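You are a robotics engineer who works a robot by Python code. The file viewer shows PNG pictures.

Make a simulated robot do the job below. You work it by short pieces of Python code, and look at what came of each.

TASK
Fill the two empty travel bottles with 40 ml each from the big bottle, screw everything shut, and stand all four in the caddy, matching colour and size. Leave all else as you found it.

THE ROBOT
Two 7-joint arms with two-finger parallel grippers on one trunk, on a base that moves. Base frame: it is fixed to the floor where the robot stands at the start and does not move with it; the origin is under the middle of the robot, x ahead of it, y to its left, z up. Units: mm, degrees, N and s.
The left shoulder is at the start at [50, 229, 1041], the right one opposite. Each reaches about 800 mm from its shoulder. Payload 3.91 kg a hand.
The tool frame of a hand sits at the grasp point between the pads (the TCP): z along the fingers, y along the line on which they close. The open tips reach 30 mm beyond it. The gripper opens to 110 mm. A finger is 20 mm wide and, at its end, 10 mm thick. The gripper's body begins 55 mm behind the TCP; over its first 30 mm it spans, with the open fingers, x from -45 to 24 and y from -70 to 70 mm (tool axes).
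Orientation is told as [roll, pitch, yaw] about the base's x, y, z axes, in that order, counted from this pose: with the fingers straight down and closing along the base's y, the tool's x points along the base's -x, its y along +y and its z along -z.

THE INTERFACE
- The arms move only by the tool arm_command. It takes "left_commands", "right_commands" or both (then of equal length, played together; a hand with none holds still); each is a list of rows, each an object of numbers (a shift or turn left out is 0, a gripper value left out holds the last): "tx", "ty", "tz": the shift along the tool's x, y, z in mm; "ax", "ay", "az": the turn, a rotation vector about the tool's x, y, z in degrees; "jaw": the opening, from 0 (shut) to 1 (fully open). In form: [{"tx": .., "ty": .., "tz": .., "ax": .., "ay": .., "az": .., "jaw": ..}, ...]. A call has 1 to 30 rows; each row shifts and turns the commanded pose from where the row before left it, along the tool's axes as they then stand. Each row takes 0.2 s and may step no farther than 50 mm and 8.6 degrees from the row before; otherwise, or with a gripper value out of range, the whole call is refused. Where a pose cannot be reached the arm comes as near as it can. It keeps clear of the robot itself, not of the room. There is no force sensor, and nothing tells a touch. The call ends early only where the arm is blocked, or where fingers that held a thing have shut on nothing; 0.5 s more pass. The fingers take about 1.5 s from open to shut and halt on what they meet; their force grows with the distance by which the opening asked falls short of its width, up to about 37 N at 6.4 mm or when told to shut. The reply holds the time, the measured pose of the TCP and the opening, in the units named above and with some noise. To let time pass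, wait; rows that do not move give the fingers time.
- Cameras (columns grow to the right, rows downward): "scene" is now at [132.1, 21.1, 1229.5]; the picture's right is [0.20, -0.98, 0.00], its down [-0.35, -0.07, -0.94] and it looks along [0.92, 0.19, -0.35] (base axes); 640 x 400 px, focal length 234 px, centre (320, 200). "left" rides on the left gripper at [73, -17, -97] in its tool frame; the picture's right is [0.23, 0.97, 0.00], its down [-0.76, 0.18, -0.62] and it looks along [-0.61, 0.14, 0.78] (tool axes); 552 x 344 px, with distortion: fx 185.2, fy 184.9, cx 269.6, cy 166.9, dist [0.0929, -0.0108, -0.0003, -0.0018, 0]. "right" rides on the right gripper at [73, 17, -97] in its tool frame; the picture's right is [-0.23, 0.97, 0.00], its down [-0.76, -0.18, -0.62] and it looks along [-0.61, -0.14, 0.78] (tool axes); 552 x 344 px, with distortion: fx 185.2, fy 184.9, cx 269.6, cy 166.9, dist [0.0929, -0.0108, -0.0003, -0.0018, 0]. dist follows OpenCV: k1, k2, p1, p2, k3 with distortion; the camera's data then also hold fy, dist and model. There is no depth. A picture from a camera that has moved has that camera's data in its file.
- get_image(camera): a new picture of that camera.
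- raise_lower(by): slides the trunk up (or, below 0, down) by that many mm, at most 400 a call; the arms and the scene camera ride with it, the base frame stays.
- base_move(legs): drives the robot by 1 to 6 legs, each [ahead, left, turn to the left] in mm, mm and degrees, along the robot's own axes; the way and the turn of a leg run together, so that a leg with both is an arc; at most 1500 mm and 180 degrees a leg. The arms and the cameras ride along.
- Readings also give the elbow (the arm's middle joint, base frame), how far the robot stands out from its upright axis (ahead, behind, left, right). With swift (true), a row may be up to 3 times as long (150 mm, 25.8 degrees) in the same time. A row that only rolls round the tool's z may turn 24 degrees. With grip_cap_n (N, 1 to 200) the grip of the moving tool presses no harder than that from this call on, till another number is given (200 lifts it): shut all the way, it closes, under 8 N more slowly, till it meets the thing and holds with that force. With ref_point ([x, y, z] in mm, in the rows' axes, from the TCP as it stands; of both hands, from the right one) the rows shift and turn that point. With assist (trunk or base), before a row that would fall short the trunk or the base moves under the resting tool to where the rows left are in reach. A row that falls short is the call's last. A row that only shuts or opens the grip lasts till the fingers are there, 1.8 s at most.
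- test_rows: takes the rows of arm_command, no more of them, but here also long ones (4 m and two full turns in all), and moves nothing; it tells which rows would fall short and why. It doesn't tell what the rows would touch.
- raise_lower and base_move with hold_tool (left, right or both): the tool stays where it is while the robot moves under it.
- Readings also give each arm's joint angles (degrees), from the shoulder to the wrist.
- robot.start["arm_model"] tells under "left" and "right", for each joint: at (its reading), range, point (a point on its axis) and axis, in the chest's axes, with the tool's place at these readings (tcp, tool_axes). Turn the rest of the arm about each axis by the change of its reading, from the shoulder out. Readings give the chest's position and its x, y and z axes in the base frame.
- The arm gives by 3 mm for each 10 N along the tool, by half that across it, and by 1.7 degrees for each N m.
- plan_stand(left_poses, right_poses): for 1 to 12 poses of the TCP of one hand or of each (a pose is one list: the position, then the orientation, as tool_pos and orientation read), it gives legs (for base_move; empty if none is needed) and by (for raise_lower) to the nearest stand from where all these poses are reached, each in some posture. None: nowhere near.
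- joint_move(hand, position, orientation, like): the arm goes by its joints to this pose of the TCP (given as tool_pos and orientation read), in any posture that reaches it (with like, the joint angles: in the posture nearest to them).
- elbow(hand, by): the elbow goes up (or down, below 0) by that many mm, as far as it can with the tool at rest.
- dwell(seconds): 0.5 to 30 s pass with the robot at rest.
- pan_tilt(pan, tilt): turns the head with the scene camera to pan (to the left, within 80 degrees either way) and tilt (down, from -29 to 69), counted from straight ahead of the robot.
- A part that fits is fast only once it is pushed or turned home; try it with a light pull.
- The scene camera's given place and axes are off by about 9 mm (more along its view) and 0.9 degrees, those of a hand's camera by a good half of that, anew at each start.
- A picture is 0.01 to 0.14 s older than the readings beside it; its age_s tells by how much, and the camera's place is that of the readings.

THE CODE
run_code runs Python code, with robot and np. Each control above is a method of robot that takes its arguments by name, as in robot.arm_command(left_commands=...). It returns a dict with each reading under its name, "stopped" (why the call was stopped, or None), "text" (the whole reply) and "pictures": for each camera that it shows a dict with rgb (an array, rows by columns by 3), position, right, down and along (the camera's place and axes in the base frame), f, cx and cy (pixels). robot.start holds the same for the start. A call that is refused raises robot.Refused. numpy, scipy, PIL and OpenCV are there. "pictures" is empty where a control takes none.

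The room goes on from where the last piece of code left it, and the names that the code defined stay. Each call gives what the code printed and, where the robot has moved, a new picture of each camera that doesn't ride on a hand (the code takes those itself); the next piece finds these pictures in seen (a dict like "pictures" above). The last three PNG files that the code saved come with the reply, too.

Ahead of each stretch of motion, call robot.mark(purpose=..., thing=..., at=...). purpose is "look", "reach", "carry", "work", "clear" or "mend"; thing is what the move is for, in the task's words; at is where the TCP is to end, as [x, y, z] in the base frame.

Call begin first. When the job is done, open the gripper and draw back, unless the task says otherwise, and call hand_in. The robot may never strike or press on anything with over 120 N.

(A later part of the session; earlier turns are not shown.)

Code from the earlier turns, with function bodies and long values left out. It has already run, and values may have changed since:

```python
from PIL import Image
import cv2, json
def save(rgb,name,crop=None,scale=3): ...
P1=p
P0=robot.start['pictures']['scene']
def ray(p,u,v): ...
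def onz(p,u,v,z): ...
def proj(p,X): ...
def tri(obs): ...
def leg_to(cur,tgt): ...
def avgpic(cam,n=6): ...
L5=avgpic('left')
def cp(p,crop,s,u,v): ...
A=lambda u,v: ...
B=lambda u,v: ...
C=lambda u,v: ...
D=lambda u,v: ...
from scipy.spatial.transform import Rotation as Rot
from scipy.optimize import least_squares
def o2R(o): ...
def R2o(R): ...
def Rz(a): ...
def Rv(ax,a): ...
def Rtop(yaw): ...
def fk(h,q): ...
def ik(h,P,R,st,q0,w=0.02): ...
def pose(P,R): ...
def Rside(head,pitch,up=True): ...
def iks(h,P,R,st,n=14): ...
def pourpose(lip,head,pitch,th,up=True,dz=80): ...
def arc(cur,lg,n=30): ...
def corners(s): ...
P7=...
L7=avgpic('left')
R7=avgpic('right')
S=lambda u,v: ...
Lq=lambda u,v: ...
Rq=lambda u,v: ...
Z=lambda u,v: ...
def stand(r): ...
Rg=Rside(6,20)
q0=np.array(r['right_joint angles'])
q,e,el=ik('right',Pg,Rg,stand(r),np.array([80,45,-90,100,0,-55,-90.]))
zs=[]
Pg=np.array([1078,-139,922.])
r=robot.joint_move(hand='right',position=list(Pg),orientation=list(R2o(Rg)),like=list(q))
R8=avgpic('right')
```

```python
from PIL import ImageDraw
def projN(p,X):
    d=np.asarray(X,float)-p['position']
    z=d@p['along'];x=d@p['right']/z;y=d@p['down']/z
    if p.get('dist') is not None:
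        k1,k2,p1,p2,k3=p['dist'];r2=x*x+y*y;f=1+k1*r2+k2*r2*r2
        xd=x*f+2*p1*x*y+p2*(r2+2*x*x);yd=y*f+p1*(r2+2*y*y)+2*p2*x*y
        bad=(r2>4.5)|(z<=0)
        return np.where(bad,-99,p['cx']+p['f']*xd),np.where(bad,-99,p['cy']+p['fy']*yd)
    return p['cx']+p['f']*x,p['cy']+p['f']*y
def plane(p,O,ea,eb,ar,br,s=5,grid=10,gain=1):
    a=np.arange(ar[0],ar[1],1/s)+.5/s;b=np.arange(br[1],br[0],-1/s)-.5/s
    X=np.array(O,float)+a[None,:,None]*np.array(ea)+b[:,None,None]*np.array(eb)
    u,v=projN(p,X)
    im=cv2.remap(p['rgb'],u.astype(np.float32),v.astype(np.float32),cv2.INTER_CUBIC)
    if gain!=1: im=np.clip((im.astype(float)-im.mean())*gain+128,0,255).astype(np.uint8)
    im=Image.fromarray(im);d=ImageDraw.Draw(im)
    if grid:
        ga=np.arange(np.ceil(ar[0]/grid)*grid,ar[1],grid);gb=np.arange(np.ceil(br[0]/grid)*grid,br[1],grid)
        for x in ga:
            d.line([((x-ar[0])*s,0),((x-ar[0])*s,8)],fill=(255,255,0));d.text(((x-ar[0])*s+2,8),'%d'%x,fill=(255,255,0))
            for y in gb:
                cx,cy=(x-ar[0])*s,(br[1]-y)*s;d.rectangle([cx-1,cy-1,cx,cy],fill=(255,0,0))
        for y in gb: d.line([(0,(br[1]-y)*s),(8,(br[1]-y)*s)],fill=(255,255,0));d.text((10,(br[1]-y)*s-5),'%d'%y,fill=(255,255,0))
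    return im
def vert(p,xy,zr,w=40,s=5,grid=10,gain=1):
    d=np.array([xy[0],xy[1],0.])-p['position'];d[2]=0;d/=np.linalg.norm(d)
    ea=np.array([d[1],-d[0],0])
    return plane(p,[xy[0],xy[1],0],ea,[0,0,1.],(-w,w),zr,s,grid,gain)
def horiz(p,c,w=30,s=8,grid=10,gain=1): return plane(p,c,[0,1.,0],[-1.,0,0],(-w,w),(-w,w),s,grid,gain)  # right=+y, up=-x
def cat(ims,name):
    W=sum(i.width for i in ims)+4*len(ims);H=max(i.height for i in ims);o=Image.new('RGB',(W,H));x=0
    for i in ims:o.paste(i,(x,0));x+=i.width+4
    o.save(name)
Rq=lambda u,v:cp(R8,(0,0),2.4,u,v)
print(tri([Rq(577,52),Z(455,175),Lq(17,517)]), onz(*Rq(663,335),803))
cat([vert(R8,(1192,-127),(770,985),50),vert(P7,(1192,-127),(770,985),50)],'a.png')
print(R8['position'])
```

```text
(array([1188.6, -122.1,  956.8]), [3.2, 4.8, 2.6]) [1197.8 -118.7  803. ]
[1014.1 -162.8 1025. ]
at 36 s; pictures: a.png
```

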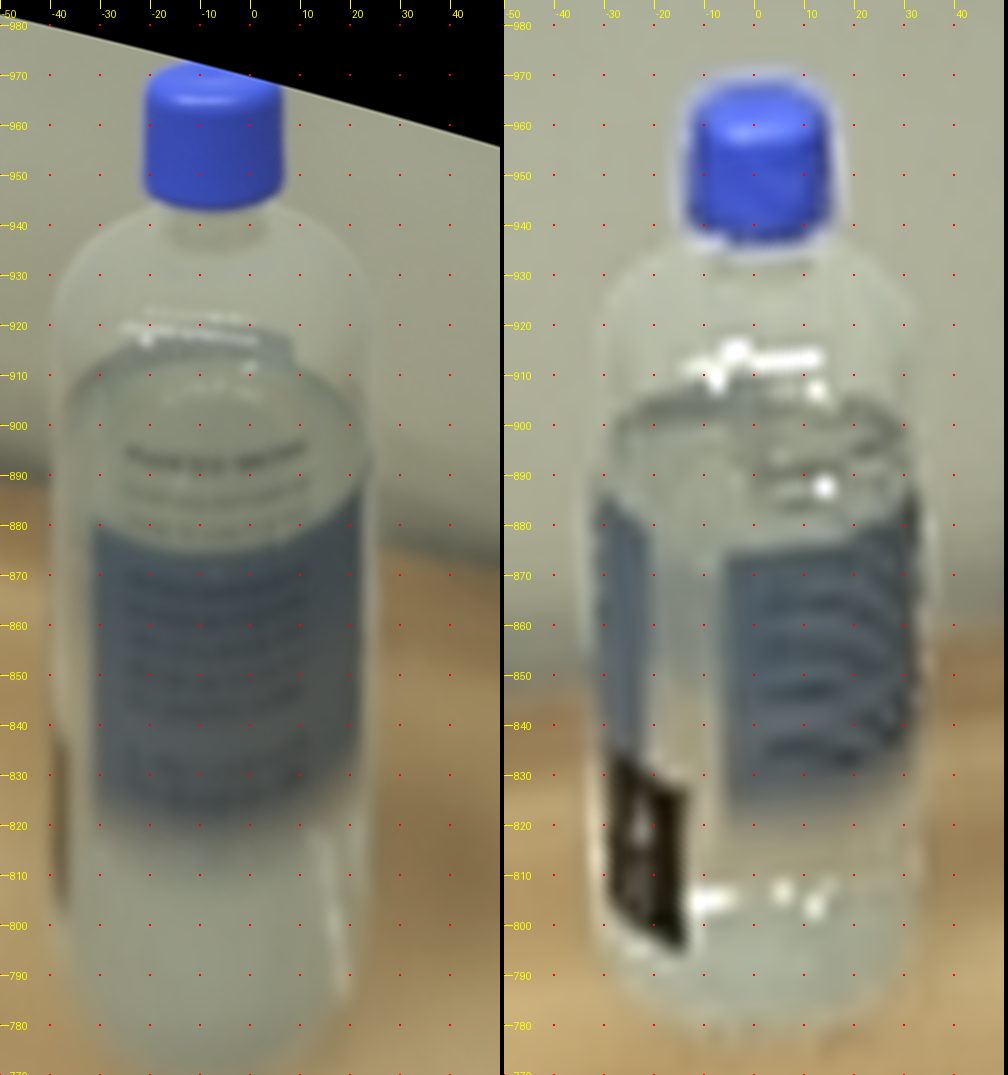

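```python
def toolcam(h,p):
    s=1 if h=='left' else -1
    q=dict(p);P=np.array(r[h+'_tool_pos']);R=o2R(r[h+'_orientation'])
    q['position']=R.T@(p['position']-P)
    for k in ('right','down','along'): q[k]=R.T@p[k]
    return q
L8=avgpic('left')
TR=toolcam('right',R8);TL=toolcam('left',L8)
for T in (TR,TL): print(T['position'],np.round(T['right'],4).tolist(),np.round(T['down'],4).tolist(),np.round(T['along'],4).tolist())
def zoom(p,c,w,s,pts=()):
    im=Image.fromarray(p['rgb']).crop((c[0]-w,c[1]-w,c[0]+w,c[1]+w)).resize((2*w*s,2*w*s),Image.BICUBIC);d=ImageDraw.Draw(im)
    for X in pts:
        u,v=proj(p,X);x=(u+.5-c[0]+w)*s;y=(v+.5-c[1]+w)*s;d.ellipse([x-2,y-2,x+2,y+2],fill=(255,0,0))
    return im
pts=[[x,y,z] for x in (-10,0,10) for y in (-55,55) for z in (30,0,-30)]
cat([zoom(TR,(185,165),40,8,pts),zoom(TR,(365,135),40,8,pts)],'a.png')
cat([zoom(TL,(175,140),40,8,pts),zoom(TL,(350,175),40,8,pts)],'b.png')
```

```text
[ 73.7  16.  -97.4] [-0.2264, 0.974, 0.0002] [-0.7616, -0.1769, -0.6235] [-0.6073, -0.1413, 0.7818]
[ 72.3 -17.9 -97.7] [0.228, 0.9737, 0.0006] [-0.7606, 0.1785, -0.6242] [-0.6079, 0.1418, 0.7813]
at 36 s; pictures: a.png, b.png
```

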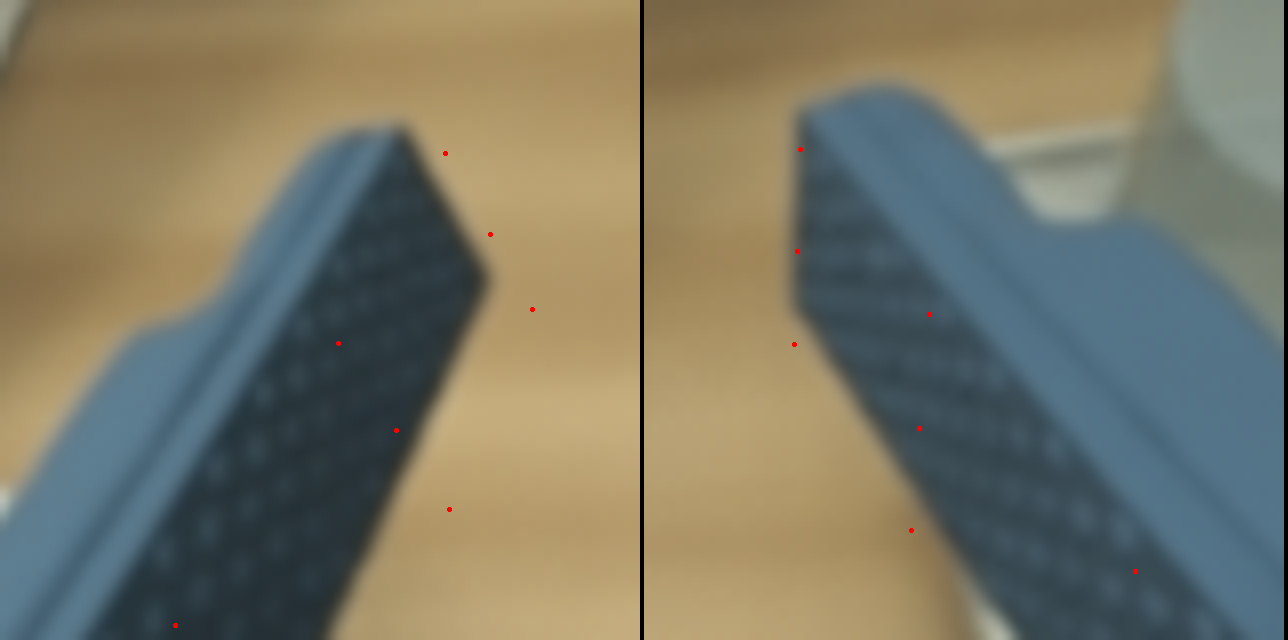

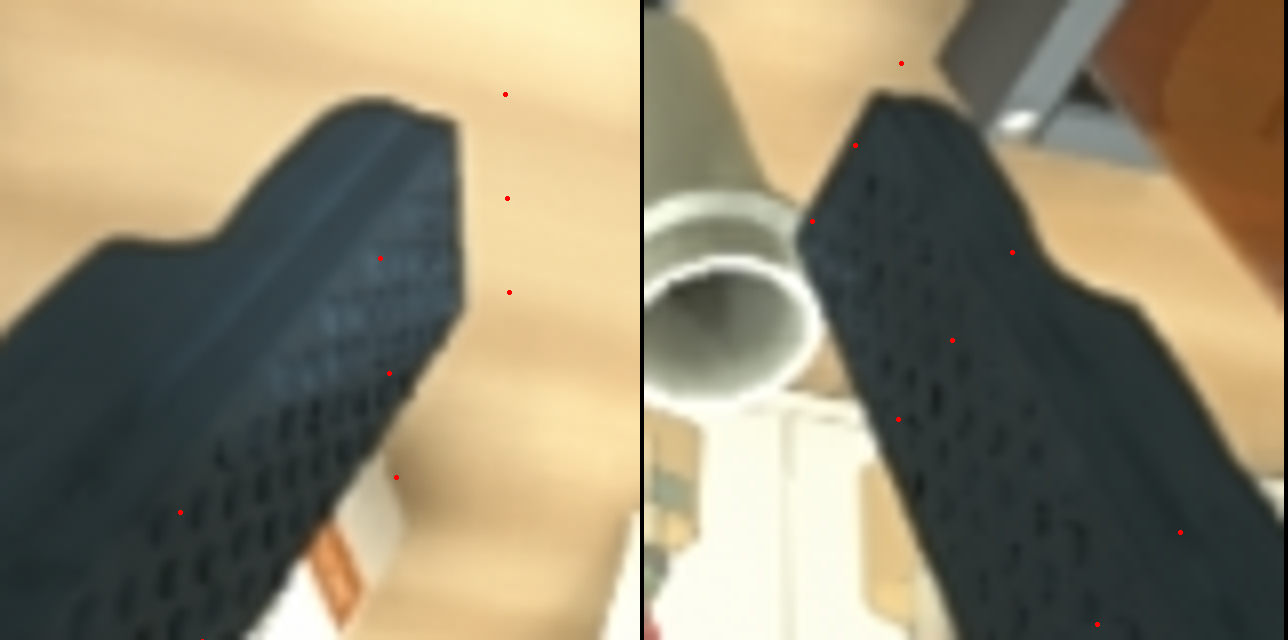

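```python
def zp(c,w,s,x,y): return np.array([c[0]-w+x/s-.5,c[1]-w+y/s-.5])
NOM={}
for h,sg in (('left',1),('right',-1)):
    M=np.array([[sg*0.2275,0.9738,0],[-0.7611,sg*0.1778,-0.6238],[-0.6075,sg*0.1418,0.7816]]).T
    U,_,Vt=np.linalg.svd(M);NOM[h]=(np.array([73.,-17*sg,-97.4]),U@Vt)
INTR={k:R8[k] for k in ('f','fy','cx','cy','dist')}
def handcam(h,x,P=np.zeros(3),R=np.eye(3),rgb=None):
    M=R@NOM[h][1]@Rot.from_rotvec(np.radians(x[3:6])).as_matrix()
    return dict(INTR,position=P+R@(NOM[h][0]+x[:3]),right=M[:,0],down=M[:,1],along=M[:,2],rgb=rgb)
FO={'right':dict(pts=[([10,-55,30],zp((185,165),40,8,405,122)),([-10,-55,30],zp((185,165),40,8,491,277)),([10,55,30],zp((365,135),40,8,155,106)),([-10,55,30],zp((365,135),40,8,149,303))],
   edges=[((-10,-55),zp((185,165),40,8,328,638)),((10,-55),zp((185,165),40,8,108,638)),((-10,55),zp((365,135),40,8,376,638)),((10,55),zp((365,135),40,8,601,638))]),
  'left':dict(pts=[([10,-55,30],zp((175,140),40,8,457,122)),([-10,-55,30],zp((175,140),40,8,465,313)),([10,55,30],zp((350,175),40,8,233,88)),([-10,55,30],zp((350,175),40,8,152,240))],
   edges=[((-10,-55),zp((175,140),40,8,240,638)),((-10,55),zp((350,175),40,8,331,638))])}
def fres(h,x):
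    c=handcam(h,x);o=[]
    for X,uv in FO[h]['pts']: o+=list((proj(c,X)-uv)/0.4)
    for (a,b),uv in FO[h]['edges']:
        oo,d=ray(c,*uv);n=np.cross(d,[0,0,1]);n/=np.linalg.norm(n);o.append(n@(np.array([a,b,0])-oo)/0.3)
    return np.r_[o,x[:3]/3,x[3:6]/0.35]
CAL={}
for h in FO:
    s=least_squares(lambda x:fres(h,x),np.zeros(6),diff_step=None,x_scale=1);CAL[h]=s.x;print(h,np.round(s.x,2).tolist(),s.fun)
def hp(h,rgb,P=None,R=None):
    if P is None: P=np.array(r[h+'_tool_pos']);R=o2R(r[h+'_orientation'])
    c=handcam(h,CAL[h],P,R,rgb);c['P']=P;c['R']=R;c['h']=h;return c
R8c=hp('right',R8['rgb'])
cat([vert(R8c,(1190,-124),(760,985),50)],'a.png')
```

```text
right [-3.34, -1.23, 2.46, -0.46, 0.53, 0.09] [-0.5 -1.2  1.9  1.7  0.1 -1.5 -0.4  1.2  3.  -3.2 -2.   0.9 -1.1 -0.4
  0.8 -1.3  1.5  0.2]
left [-1.37, 1.9, 2.74, 0.63, 0.09, 0.31] [-0.3 -2.1 -0.3  1.2  1.5 -1.6 -0.5  0.9  2.  -2.3 -0.5  0.6  0.9  1.8
  0.3  0.9]
at 36 s; pictures: a.png
```

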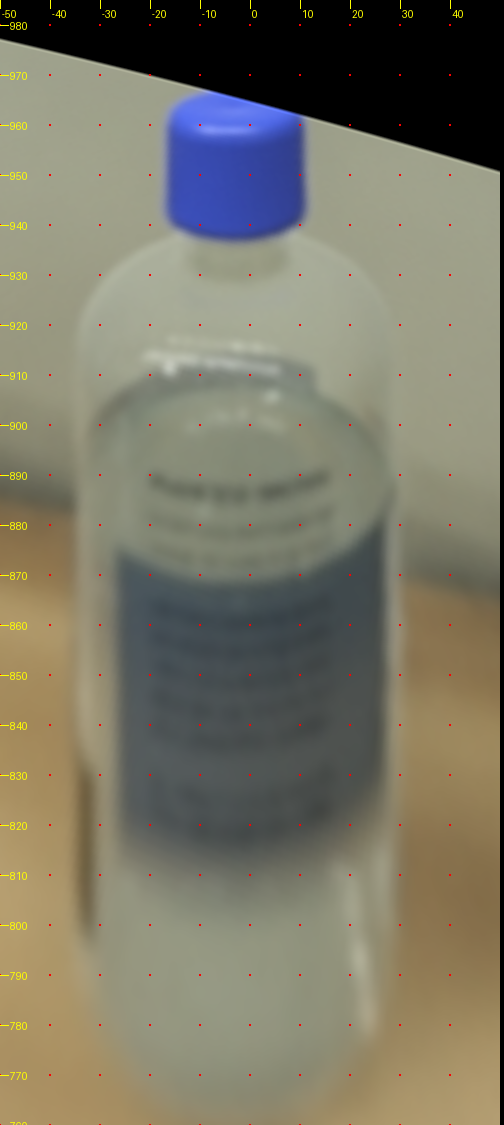

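```python
from scipy.spatial.transform import Slerp
CMD={'right':(Pg.copy(),Rg.copy()),'left':(np.array(r['left_tool_pos']),o2R(r['left_orientation']))}
CMD['right']=(np.array(r['right_tool_pos']),o2R(r['right_orientation']))
LOG=[]
def rows_for(h,poses):
    P,R=CMD[h];rows=[]
    for p in poses:
        t=R.T@(np.array(p[0])-P);a=np.degrees(Rot.from_matrix(R.T@p[1]).as_rotvec())
        t[np.abs(t)<1e-6]=0;a[np.abs(a)<1e-6]=0
        row=dict(tx=float(t[0]),ty=float(t[1]),tz=float(t[2]),ax=float(a[0]),ay=float(a[1]),az=float(a[2]))
        if len(p)>2 and p[2] is not None: row['jaw']=float(np.clip(p[2]/110,0,1))
        rows.append(row);P,R=np.array(p[0],float),p[1]
    return rows
def path(h,P,R=None,via=(),v=35,w=7,jaw=None,n=None,start=None,rs=(0,1)):
    P0_,R0_=start or CMD[h]
    if R is None:R=R0_
    cps=[np.array(x,float) for x in [P0_,*via,P]]
    ts=np.linspace(0,1,200)
    from math import comb
    m=len(cps)-1;B=sum(comb(m,i)*(ts**i*(1-ts)**(m-i))[:,None]*cps[i] for i in range(m+1))
    sl=np.r_[0,np.cumsum(np.linalg.norm(np.diff(B,axis=0),axis=1))];Ln=sl[-1]
    rv=Rot.from_matrix(R0_.T@R).as_rotvec();ang=np.degrees(np.linalg.norm(rv))
    if n is None:n=max(2,int(np.ceil(1.35*max(Ln/v,ang/w/(rs[1]-rs[0])))))
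    out=[]
    for i in range(1,n+1):
        x=i/n;s=0.4*x+0.6*(0.5-0.5*np.cos(np.pi*x))
        p=np.array([np.interp(s*Ln,sl,B[:,k]) for k in range(3)]) if Ln>1e-9 else cps[-1]
        sr=np.clip((s-rs[0])/(rs[1]-rs[0]),0,1)
        out.append((p,R0_@Rot.from_rotvec(rv*sr).as_matrix(),jaw))
    return out
def err(h):
    P,R=CMD[h]
    return np.array(r[h+'_tool_pos'])-P,np.degrees(Rot.from_matrix(o2R(r[h+'_orientation'])@R.T).as_rotvec())
def run(left=None,right=None,test=False,quiet=False,**kw):
    global r
    d={h:list(p) for h,p in (('left',left),('right',right)) if p}
    n=max(len(p) for p in d.values())
    for h in d: d[h]+= [(d[h][-1][0],d[h][-1][1],None)]*(n-len(d[h]))
    if test: return robot.test_rows(**{h+'_commands':rows_for(h,d[h]) for h in d})['text']
    for i in range(0,n,30):
        r=robot.arm_command(**{h+'_commands':rows_for(h,d[h][i:i+30]) for h in d},**kw)
        for h in d: CMD[h]=(np.array(d[h][i:i+30][-1][0],float),d[h][i:i+30][-1][1])
        LOG.append((r['t'],dict(CMD),{k:v for k,v in r.items() if k not in('pictures','text')}))
        if r['stopped']: print('STOPPED',r['text']);raise RuntimeError('stopped')
    if not quiet:
        for h in d:
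            e=err(h);print('t',r['t'],h,CMD[h][0],'err',e[0],e[1],'gap',r[h+'_finger_gap'],'q',r[h+'_joint angles'],'elb',r[h+'_elbow'],'cz',r['chest position'][2])
    return r
def jaw(h,g): return [(CMD[h][0],CMD[h][1],g)]
def hpic(h,n=4): return hp(h,avgpic(h,n)['rgb'])
BIG0=np.array([1188,-122,801.])
Rg=Rside(10,20);G0=BIG0+[0,0,82]-8*Rg[:,2]
pp=path('right',G0,Rg,v=25);print(run(right=pp,test=True))
run(right=pp)
print(r['text'][:200],r['pictures'].keys())
R9=hpic('right');save(R9['rgb'],'a.png',None,2)
```

```text
every row is in reach
t 37.5 right [1180.6 -123.3  885.7] err [ 0.6  1.1 -1.1] [-0.1 -0.  -0.1] gap 110.1 q [81.0, 35.8, -93.0, 81.4, 15.5, -35.3, -102.6] elb [779.6, -348.0, 999.8] cz 1042.8
t: 37.5
left_tool_pos: [897.5, 209.8, 1014.0]
left_orientation: [0.0, 0.0, -1.6]
left_finger_gap: 110.0
left_joint angles: [95.2, 39.6, -65.9, 106.0, 102.3, -115.0, 70.0]
left_elbow: [791.9, 459.7, 10 dict_keys([])
at 37 s; pictures: scene, a.png
```

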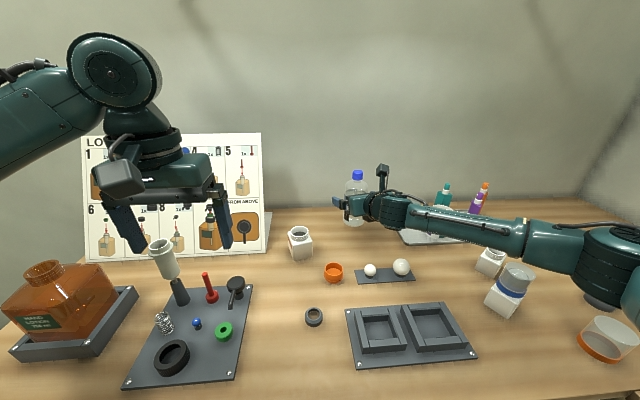

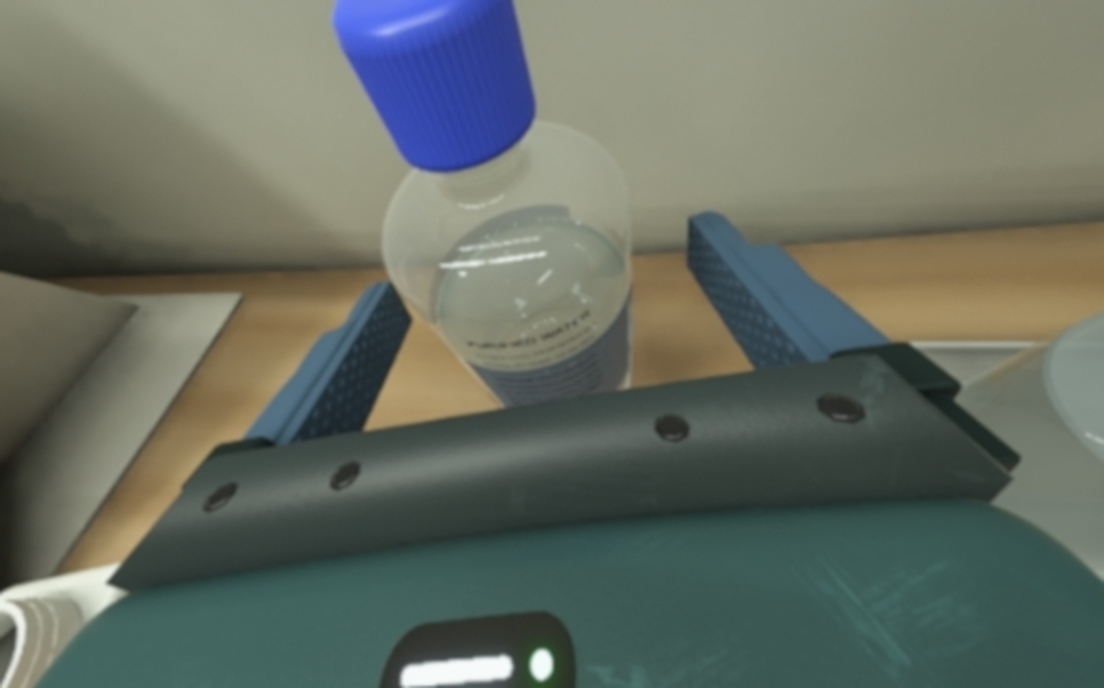

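```python
cat([vert(R9,(1188,-122),(840,985),45,6),vert(R8c,(1188,-122),(840,985),45,6)],'a.png')
run(right=jaw('right',0))
R10=hpic('right');save(R10['rgb'],'b.png',None,2)
```

```text
t 38.9 right [1180.6 -123.3  885.7] err [ 0.6  1.4 -1.1] [-0.1 -0.2 -0.1] gap 63.1 q [80.9, 35.8, -93.0, 81.5, 15.4, -35.3, -102.6] elb [779.6, -348.0, 999.8] cz 1042.8
at 39 s; pictures: scene, a.png, b.png
```

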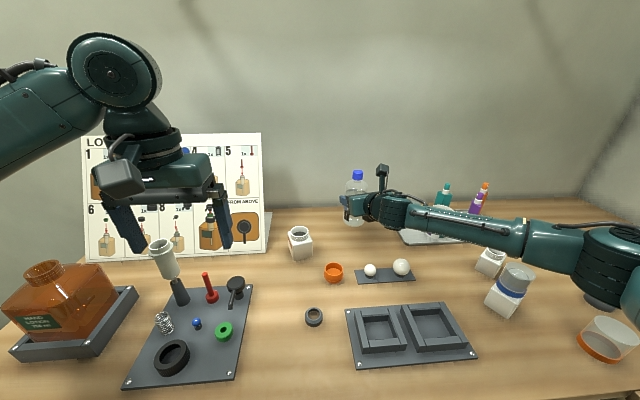

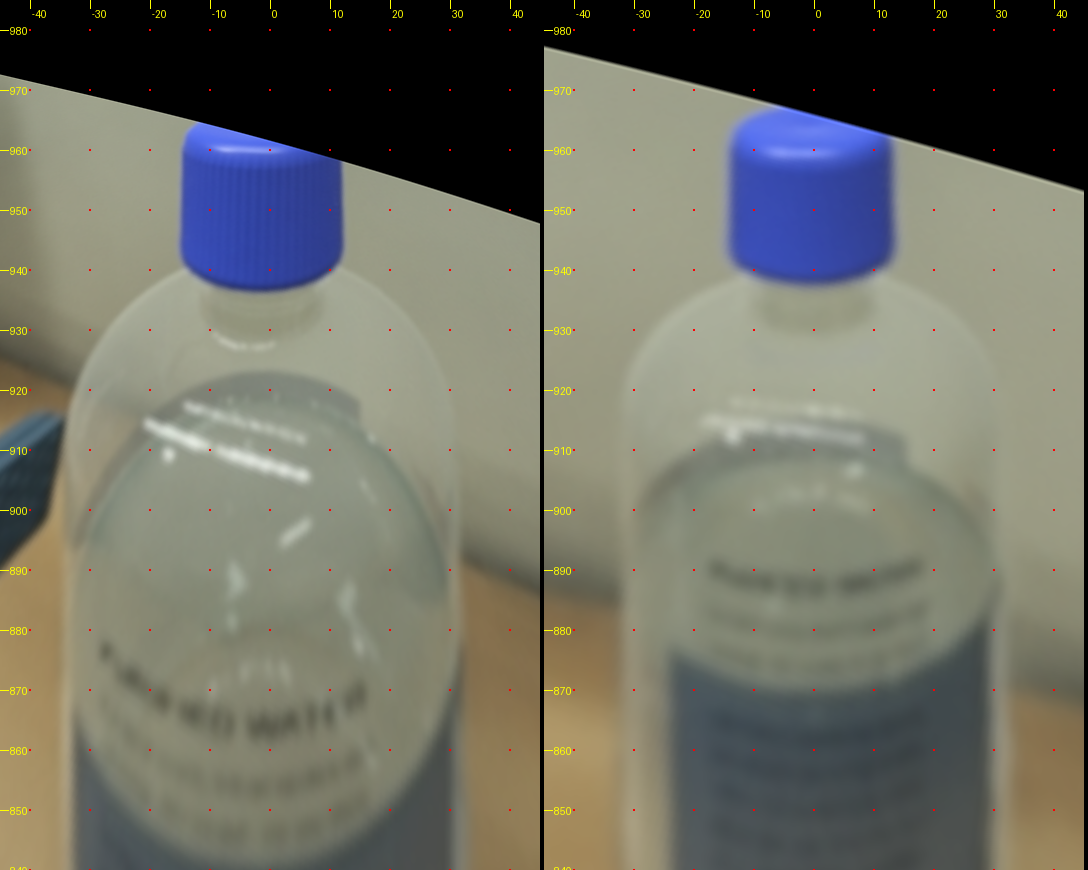

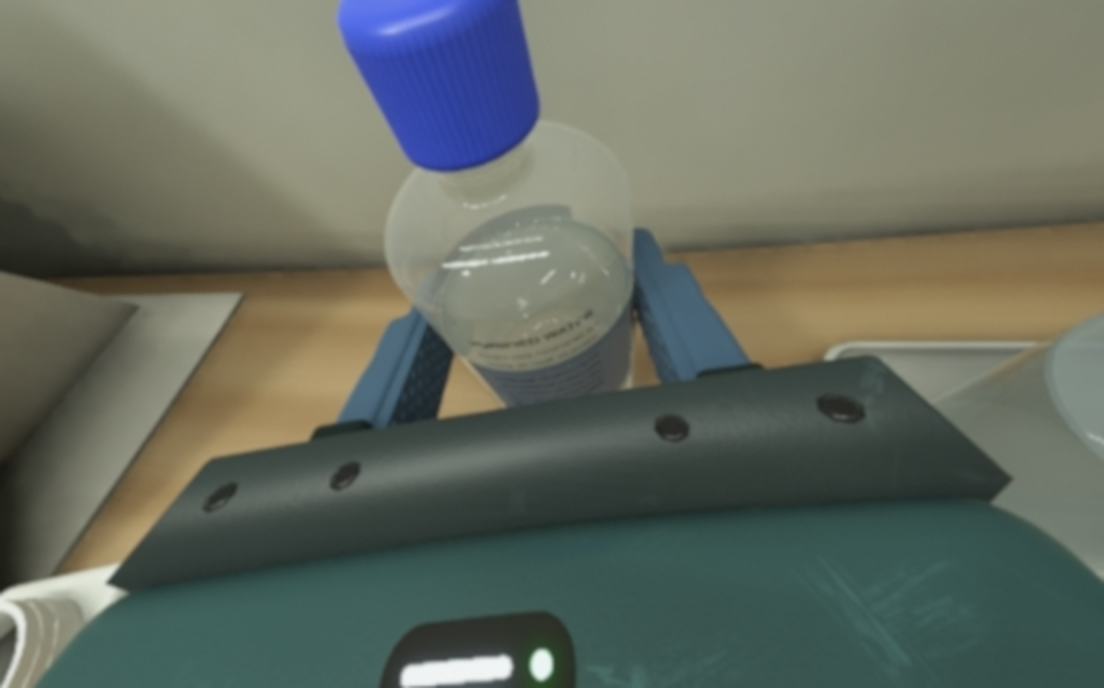

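```python
def big_r(z): return np.interp(z,[2,6,12,110,118,125,130,133,160],[22,28,31,31,29,24,16,8.7,8.7])
zz=np.arange(2,160,.25)+.125
def retained(th,head=0):
    t=np.radians(th);rr=big_r(zz)
    h=((160-zz)*np.cos(t)+head)/np.sin(t)-8.7
    c=np.clip(h/rr,-1,1);A=rr**2*(np.pi-np.arccos(c)+c*np.sqrt(1-c*c))
    return A.sum()*.25/1000
print('V0',(np.pi*big_r(zz[zz<90])**2).sum()*.25/1000,[(t,round(retained(t))) for t in range(70,92,2)])
for ST,W in (([-650,-200,180,1000],[-1065,-216]),([-650,-170,180,1000],[-1110,-170]),([-650,-130,180,1000],[-1065,-216]),([-650,-130,180,1041],[-1065,-216])):
  for head in (215,230,245):
    q=np.array([80,50,-100,115,0,-40,-100.]);out=[]
    q,e,el=ik('right',[*W,808],Rside(head,10),ST,q);qa=q.copy()
    for th in (0,30,60,88):
        q,e,el2=ik('right',*pourpose([*W,870+55*np.cos(np.radians(th))],head,10,th,True,58),ST,q)
    print(ST[1],ST[3],W,head,qa.round(),el[2].round(),'->',q.round(),round(e,1))
  for P in ([-1235,-412,930],[-1235,-308,930],[*W,875],[*W,975],[-1066,-431,875]):
    q,e,el=ik('left',P,Rtop(180),ST,np.array(r['left_joint angles']));print('   L',P,q.round(),round(e,1))
```

```text
V0 259.7969742754133 [(70, 329), (72, 318), (74, 304), (76, 287), (78, 266), (80, 243), (82, 218), (84, 193), (86, 167), (88, 142), (90, 117)]
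-200 1000 [-1065, -216] 215 [ 62.  35. -99. 129. -24. -62. -91.] 873.0 -> [  92.   32. -122.  132.  -25.  -79. -154.] 0.0
-200 1000 [-1065, -216] 230 [ 62.  42. -96. 127. -23. -37. -92.] 886.0 -> [  90.   41. -118.  127.  -35.  -53. -150.] 0.0
-200 1000 [-1065, -216] 245 [  61.   46.  -90.  121.  -14.  -12. -102.] 889.0 -> [  79.   46. -104.  120.  -50.  -26. -143.] 0.0
   L [-1235, -412, 930] [  96.   27.  -76.   60.   86. -107.   33.] 0.0
   L [-1235, -308, 930] [  97.   14.  -77.   54.   87. -105.   41.] 0.0
   L [-1065, -216, 875] [  88.   17.  -76.   99.   90. -104.   81.] 0.0
   L [-1065, -216, 975] [  99.   14.  -70.   92.  100. -111.   81.] 0.0
   L [-1066, -431, 875] [  84.   54.  -70.  113.   92. -105.   59.] 0.0
-170 1000 [-1110, -170] 215 [ 64.  38. -97. 123. -22. -53. -89.] 887.0 -> [  93.   36. -121.  125.  -26.  -69. -151.] 0.0
-170 1000 [-1110, -170] 230 [ 63.  44. -92. 120. -21. -28. -93.] 890.0 -> [  88.   43. -115.  120.  -38.  -44. -146.] 0.0
-170 1000 [-1110, -170] 245 [  63.   46.  -89.  113.   -9.   -4. -105.] 896.0 -> [  69.   47.  -89.  111.  -56.  -13. -140.] 0.0
   L [-1235, -412, 930] [  96.   30.  -76.   60.   86. -107.   30.] 0.0
   L [-1235, -308, 930] [  97.   18.  -77.   57.   87. -106.   39.] 0.0
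   L [-1110, -170, 875] [  89.   12.  -77.   86.   88. -103.   73.] 0.0
   L [-1110, -170, 975] [  99.    9.  -72.   79.   96. -111.   72.] 0.0
   L [-1066, -431, 875] [  84.   58.  -70.  112.   93. -105.   54.] 0.0
-130 1000 [-1065, -216] 215 [ 63.  20. -99. 121. -21. -68. -92.] 860.0 -> [  95.   15. -122.  124.  -16.  -87. -150.] 0.0
-130 1000 [-1065, -216] 230 [ 64.  28. -97. 120. -20. -45. -94.] 874.0 -> [  94.   24. -121.  122.  -27.  -63. -148.] 0.0
-130 1000 [-1065, -216] 245 [  64.   33.  -94.  116.  -15.  -21. -100.] 881.0 -> [  88.   31. -113.  115.  -42.  -37. -143.] 0.0
   L [-1235, -412, 930] [  96.   34.  -77.   59.   86. -107.   25.] 0.0
   L [-1235, -308, 930] [  96.   23.  -77.   59.   87. -106.   36.] 0.0
   L [-1065, -216, 875] [  86.   29.  -74.  106.   91. -105.   77.] 0.0
   L [-1065, -216, 975] [  97.   26.  -68.   99.  101. -113.   77.] 0.0
   L [-1066, -431, 875] [  84.   64.  -70.  111.   93. -104.   47.] 0.0
-130 1041 [-1065, -216] 215 [  57.   20. -101.  116.  -28.  -65.  -89.] 878.0 -> [  88.   15. -124.  120.  -23.  -86. -150.] 0.0
-130 1041 [-1065, -216] 230 [ 58.  27. -98. 115. -28. -42. -91.] 888.0 -> [  87.   23. -122.  118.  -34.  -63. -148.] 0.0
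-130 1041 [-1065, -216] 245 [  56.   32.  -91.  111.  -21.  -17. -101.] 886.0 -> [  78.   31. -109.  111.  -49.  -35. -144.] 0.0
   L [-1235, -412, 930] [  92.   35.  -77.   62.   85. -103.   26.] 0.0
   L [-1235, -308, 930] [  92.   25.  -78.   62.   85. -103.   37.] 0.0
   L [-1065, -216, 875] [  82.   30.  -76.  108.   86. -101.   76.] 0.0
   L [-1065, -216, 975] [  93.   28.  -70.  103.   97. -110.   77.] 0.0
   L [-1066, -431, 875] [ 80.  65. -73. 112.  89. -99.  46.] 0.0
at 39 s; pictures: none, as the robot has not moved
```

```python
STAND_FRONT=r['robot x, y, heading'];G0=CMD['right'];P9=P7
robot.mark(purpose="carry",thing="big bottle",at=[-1144,-86,847])
pp=path('right',[925,-70,1030],Rside(33,20),via=[CMD['right'][0]+[0,0,130]],v=40)
print(run(right=pp,test=True));run(right=pp)
R11=hpic('right');save(R11['rgb'],'a.png',None,2)
def drive(legs):
    global r
    a=r['robot x, y, heading']
    r=robot.base_move(legs=legs);b=r['robot x, y, heading'];print(r['stopped'],b)
    T=Rz(b[2]-a[2])
    for h in CMD:
        P,R=CMD[h];CMD[h]=(T@(P-[a[0],a[1],0])+[b[0],b[1],0],T@R);print(h,CMD[h][0],err(h))
cur=r['robot x, y, heading'];w1=[-30,110,90];w2=[-420,-70,180];w3=[-650,-165,180]
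if r['right_finger_gap']>55:
    drive([leg_to(cur,w1),leg_to(w1,w2)])
```

```text
every row is in reach
t 41.8 right [ 925.  -70. 1030.] err [ 1.  -1.8  1.7] [-0.4 -0.   0.1] gap 63.1 q [104.5, 63.7, -92.5, 138.4, 43.6, -45.4, -115.2] elb [670.0, -450.2, 1082.8] cz 1042.8
None [-402.0, -77.5, -177.3]
right [-850.3   12.3 1030. ] (array([-3.8, -0.2,  2.3]), array([ 0.4,  0.2, -0. ]))
left [-801.7 -264.7 1014.4] (array([-2.7, -1. , -1. ]), array([ 0.,  0., -0.]))
at 50 s; pictures: scene, a.png
```

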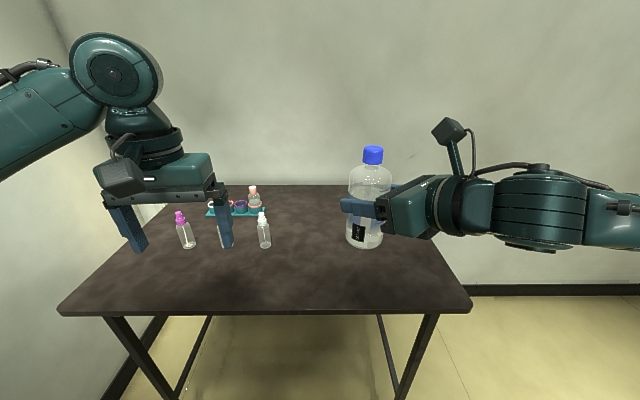

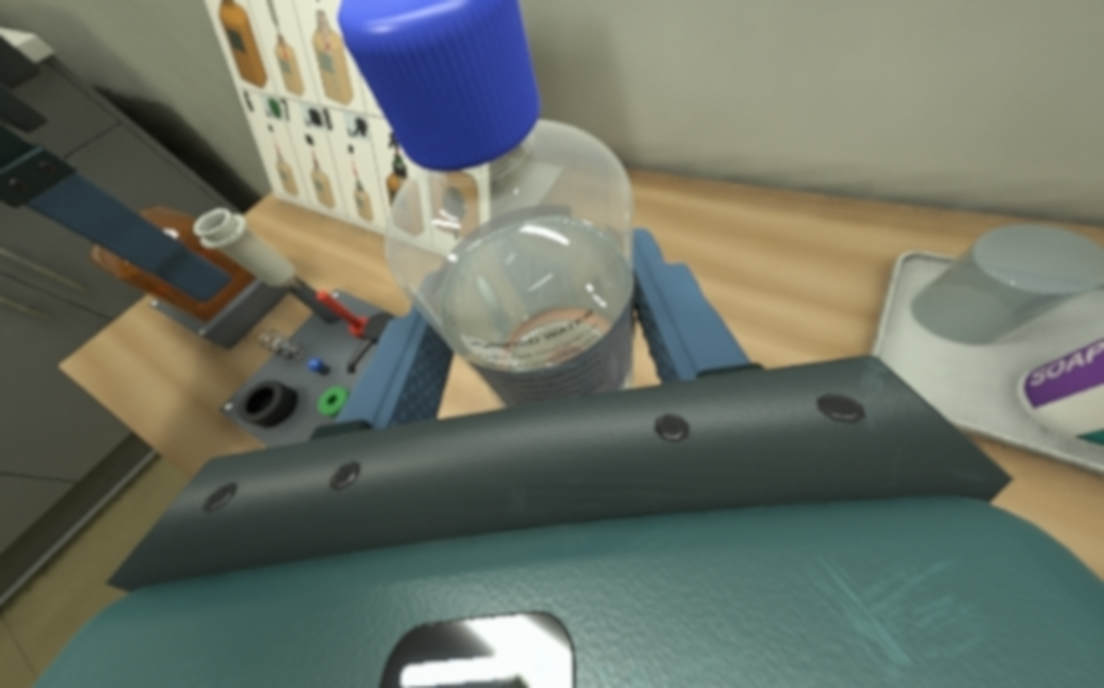

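```python
P12=avgpic('scene');L12=hpic('left');R12=hpic('right')
drive([leg_to(r['robot x, y, heading'],w3)])
r=robot.pan_tilt(pan=5,tilt=45)
print(r['text'])
P13=avgpic('scene');L13=hpic('left');R13=hpic('right')
save(P13['rgb'],'a.png',None,2);save(L13['rgb'],'b.png',None,2);save(R13['rgb'],'c.png',None,2)
```

```text
None [-649.2, -166.8, -179.4]
right [-1093.9   -60.6  1030. ] (array([-2.2,  2.3,  1.5]), array([ 0.4,  0. , -0.1]))
left [-1055.5  -339.2  1014.4] (array([-1.4,  2.5, -0.3]), array([ 0.,  0., -0.]))
t: 53.6
left_tool_pos: [-1057.4, -336.9, 1014.3]
left_orientation: [0.0, 0.0, -179.4]
left_finger_gap: 110.0
left_joint angles: [95.2, 39.6, -65.9, 106.0, 102.3, -115.0, 70.0]
left_elbow: [-947.4, -584.7, 1074.5]
right_tool_pos: [-1096.6, -58.5, 1031.6]
right_orientation: [1.0, 69.8, 36.0]
right_finger_gap: 63.1
right_joint angles: [104.5, 63.7, -92.5, 138.3, 43.6, -45.3, -115.2]
right_elbow: [-850.4, 327.4, 1081.5]
trunk travel left (down, up): [-263.0, 240.0]
robot x, y, heading: [-651.5, -171.6, -179.7]
stands out: [495.0, 295.0, 482.0, 556.0]
chest position: [-649.7, -168.3, 1044.1]
chest axes: [[-1.0, -0.0072, -0.0002], [0.0072, -1.0, 0.0001], [-0.0002, 0.0, 1.0]]
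head pan, tilt: [5.0, 45.0]
at 54 s; pictures: scene, a.png, b.png, c.png
```

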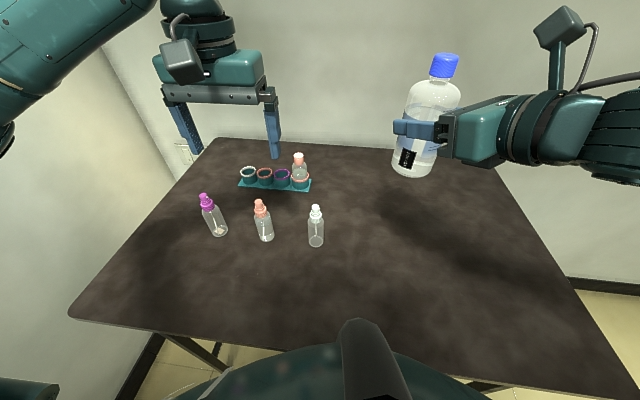

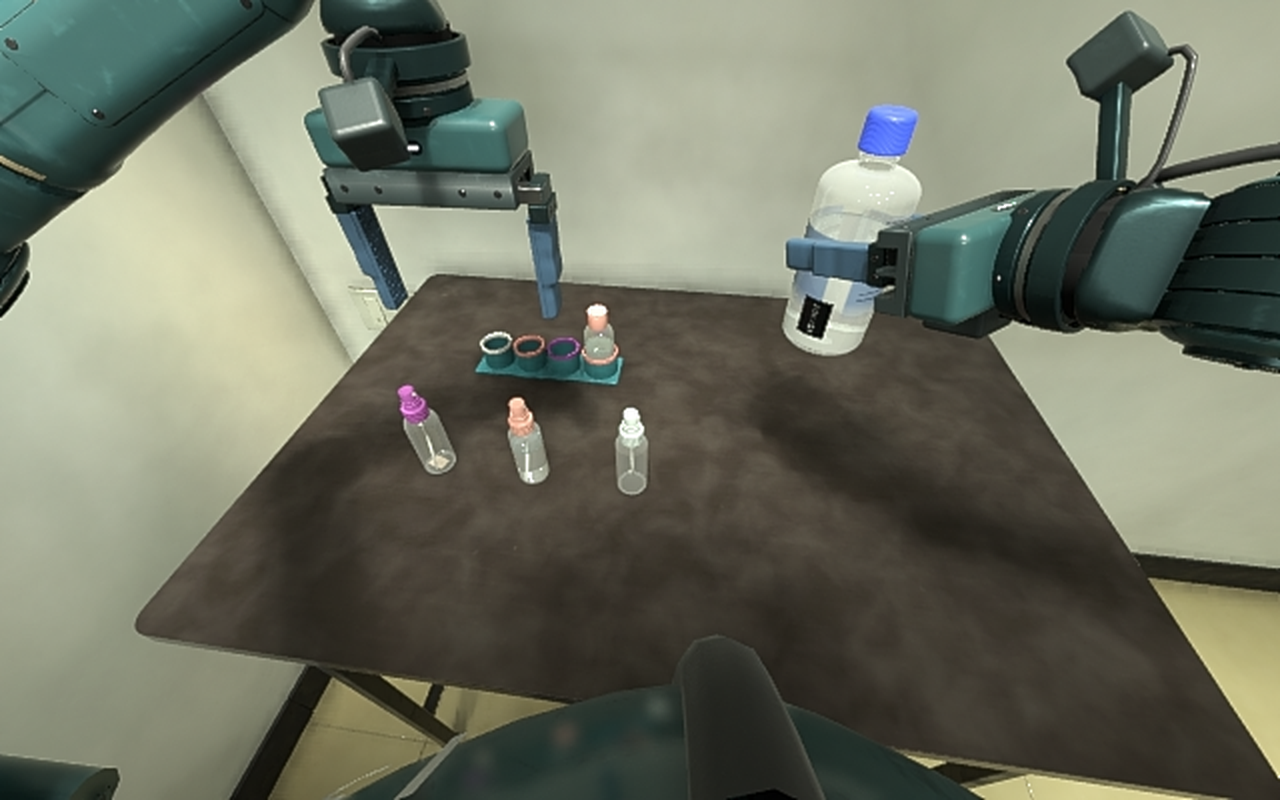

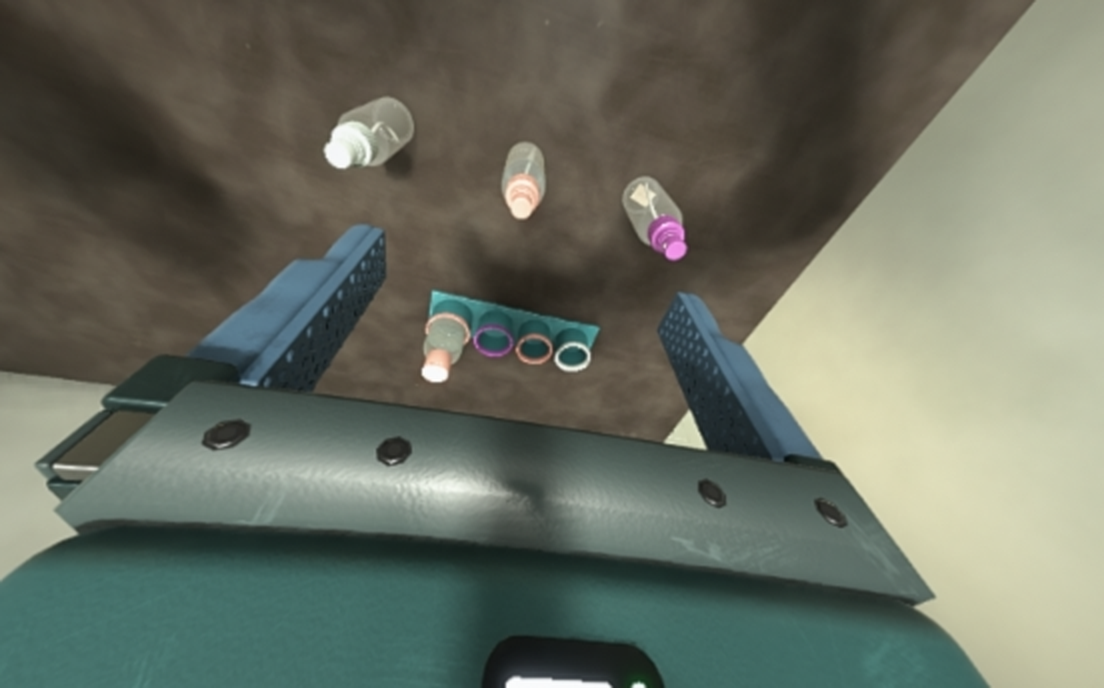

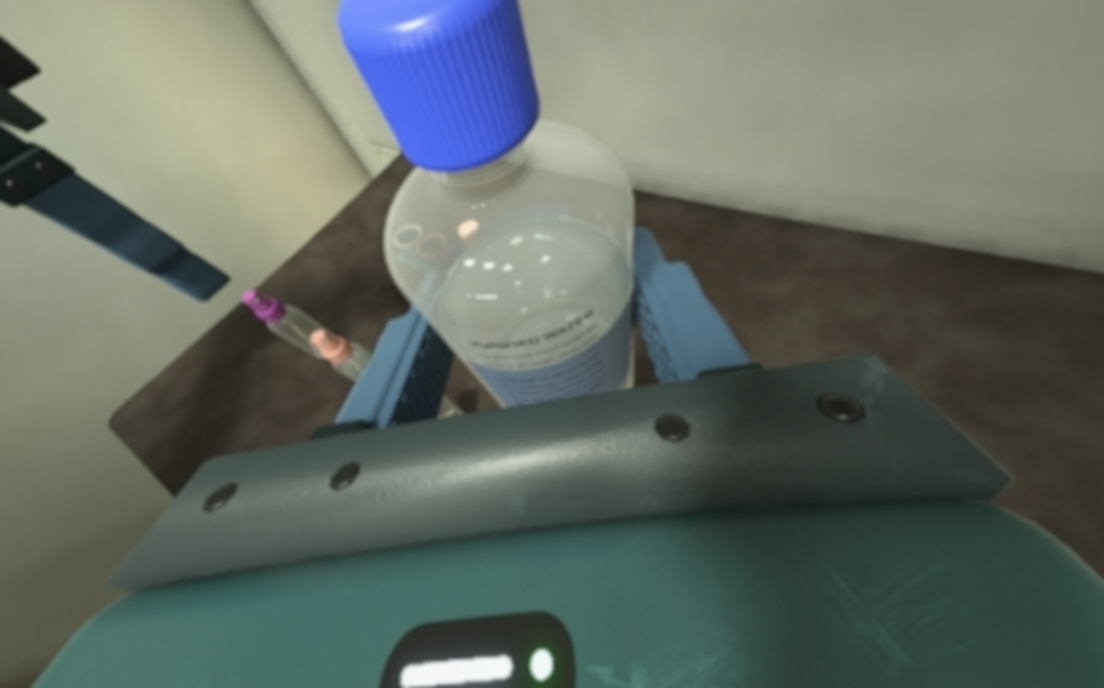

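```python
for h in CMD: CMD[h]=(np.array(r[h+'_tool_pos']),o2R(r[h+'_orientation']))
L5c=hp('left',L5['rgb'],np.array([-789.8,-238.9,1014.3]),o2R([0,0,-179.7]))
save(L13['rgb'],'a.png',(150,35,360,205),6)
save(L12['rgb'],'b.png',(195,160,335,225),9)
save(P13['rgb'],'c.png',(190,145,335,255),9)
```

```text
at 54 s; pictures: a.png, b.png, c.png
```

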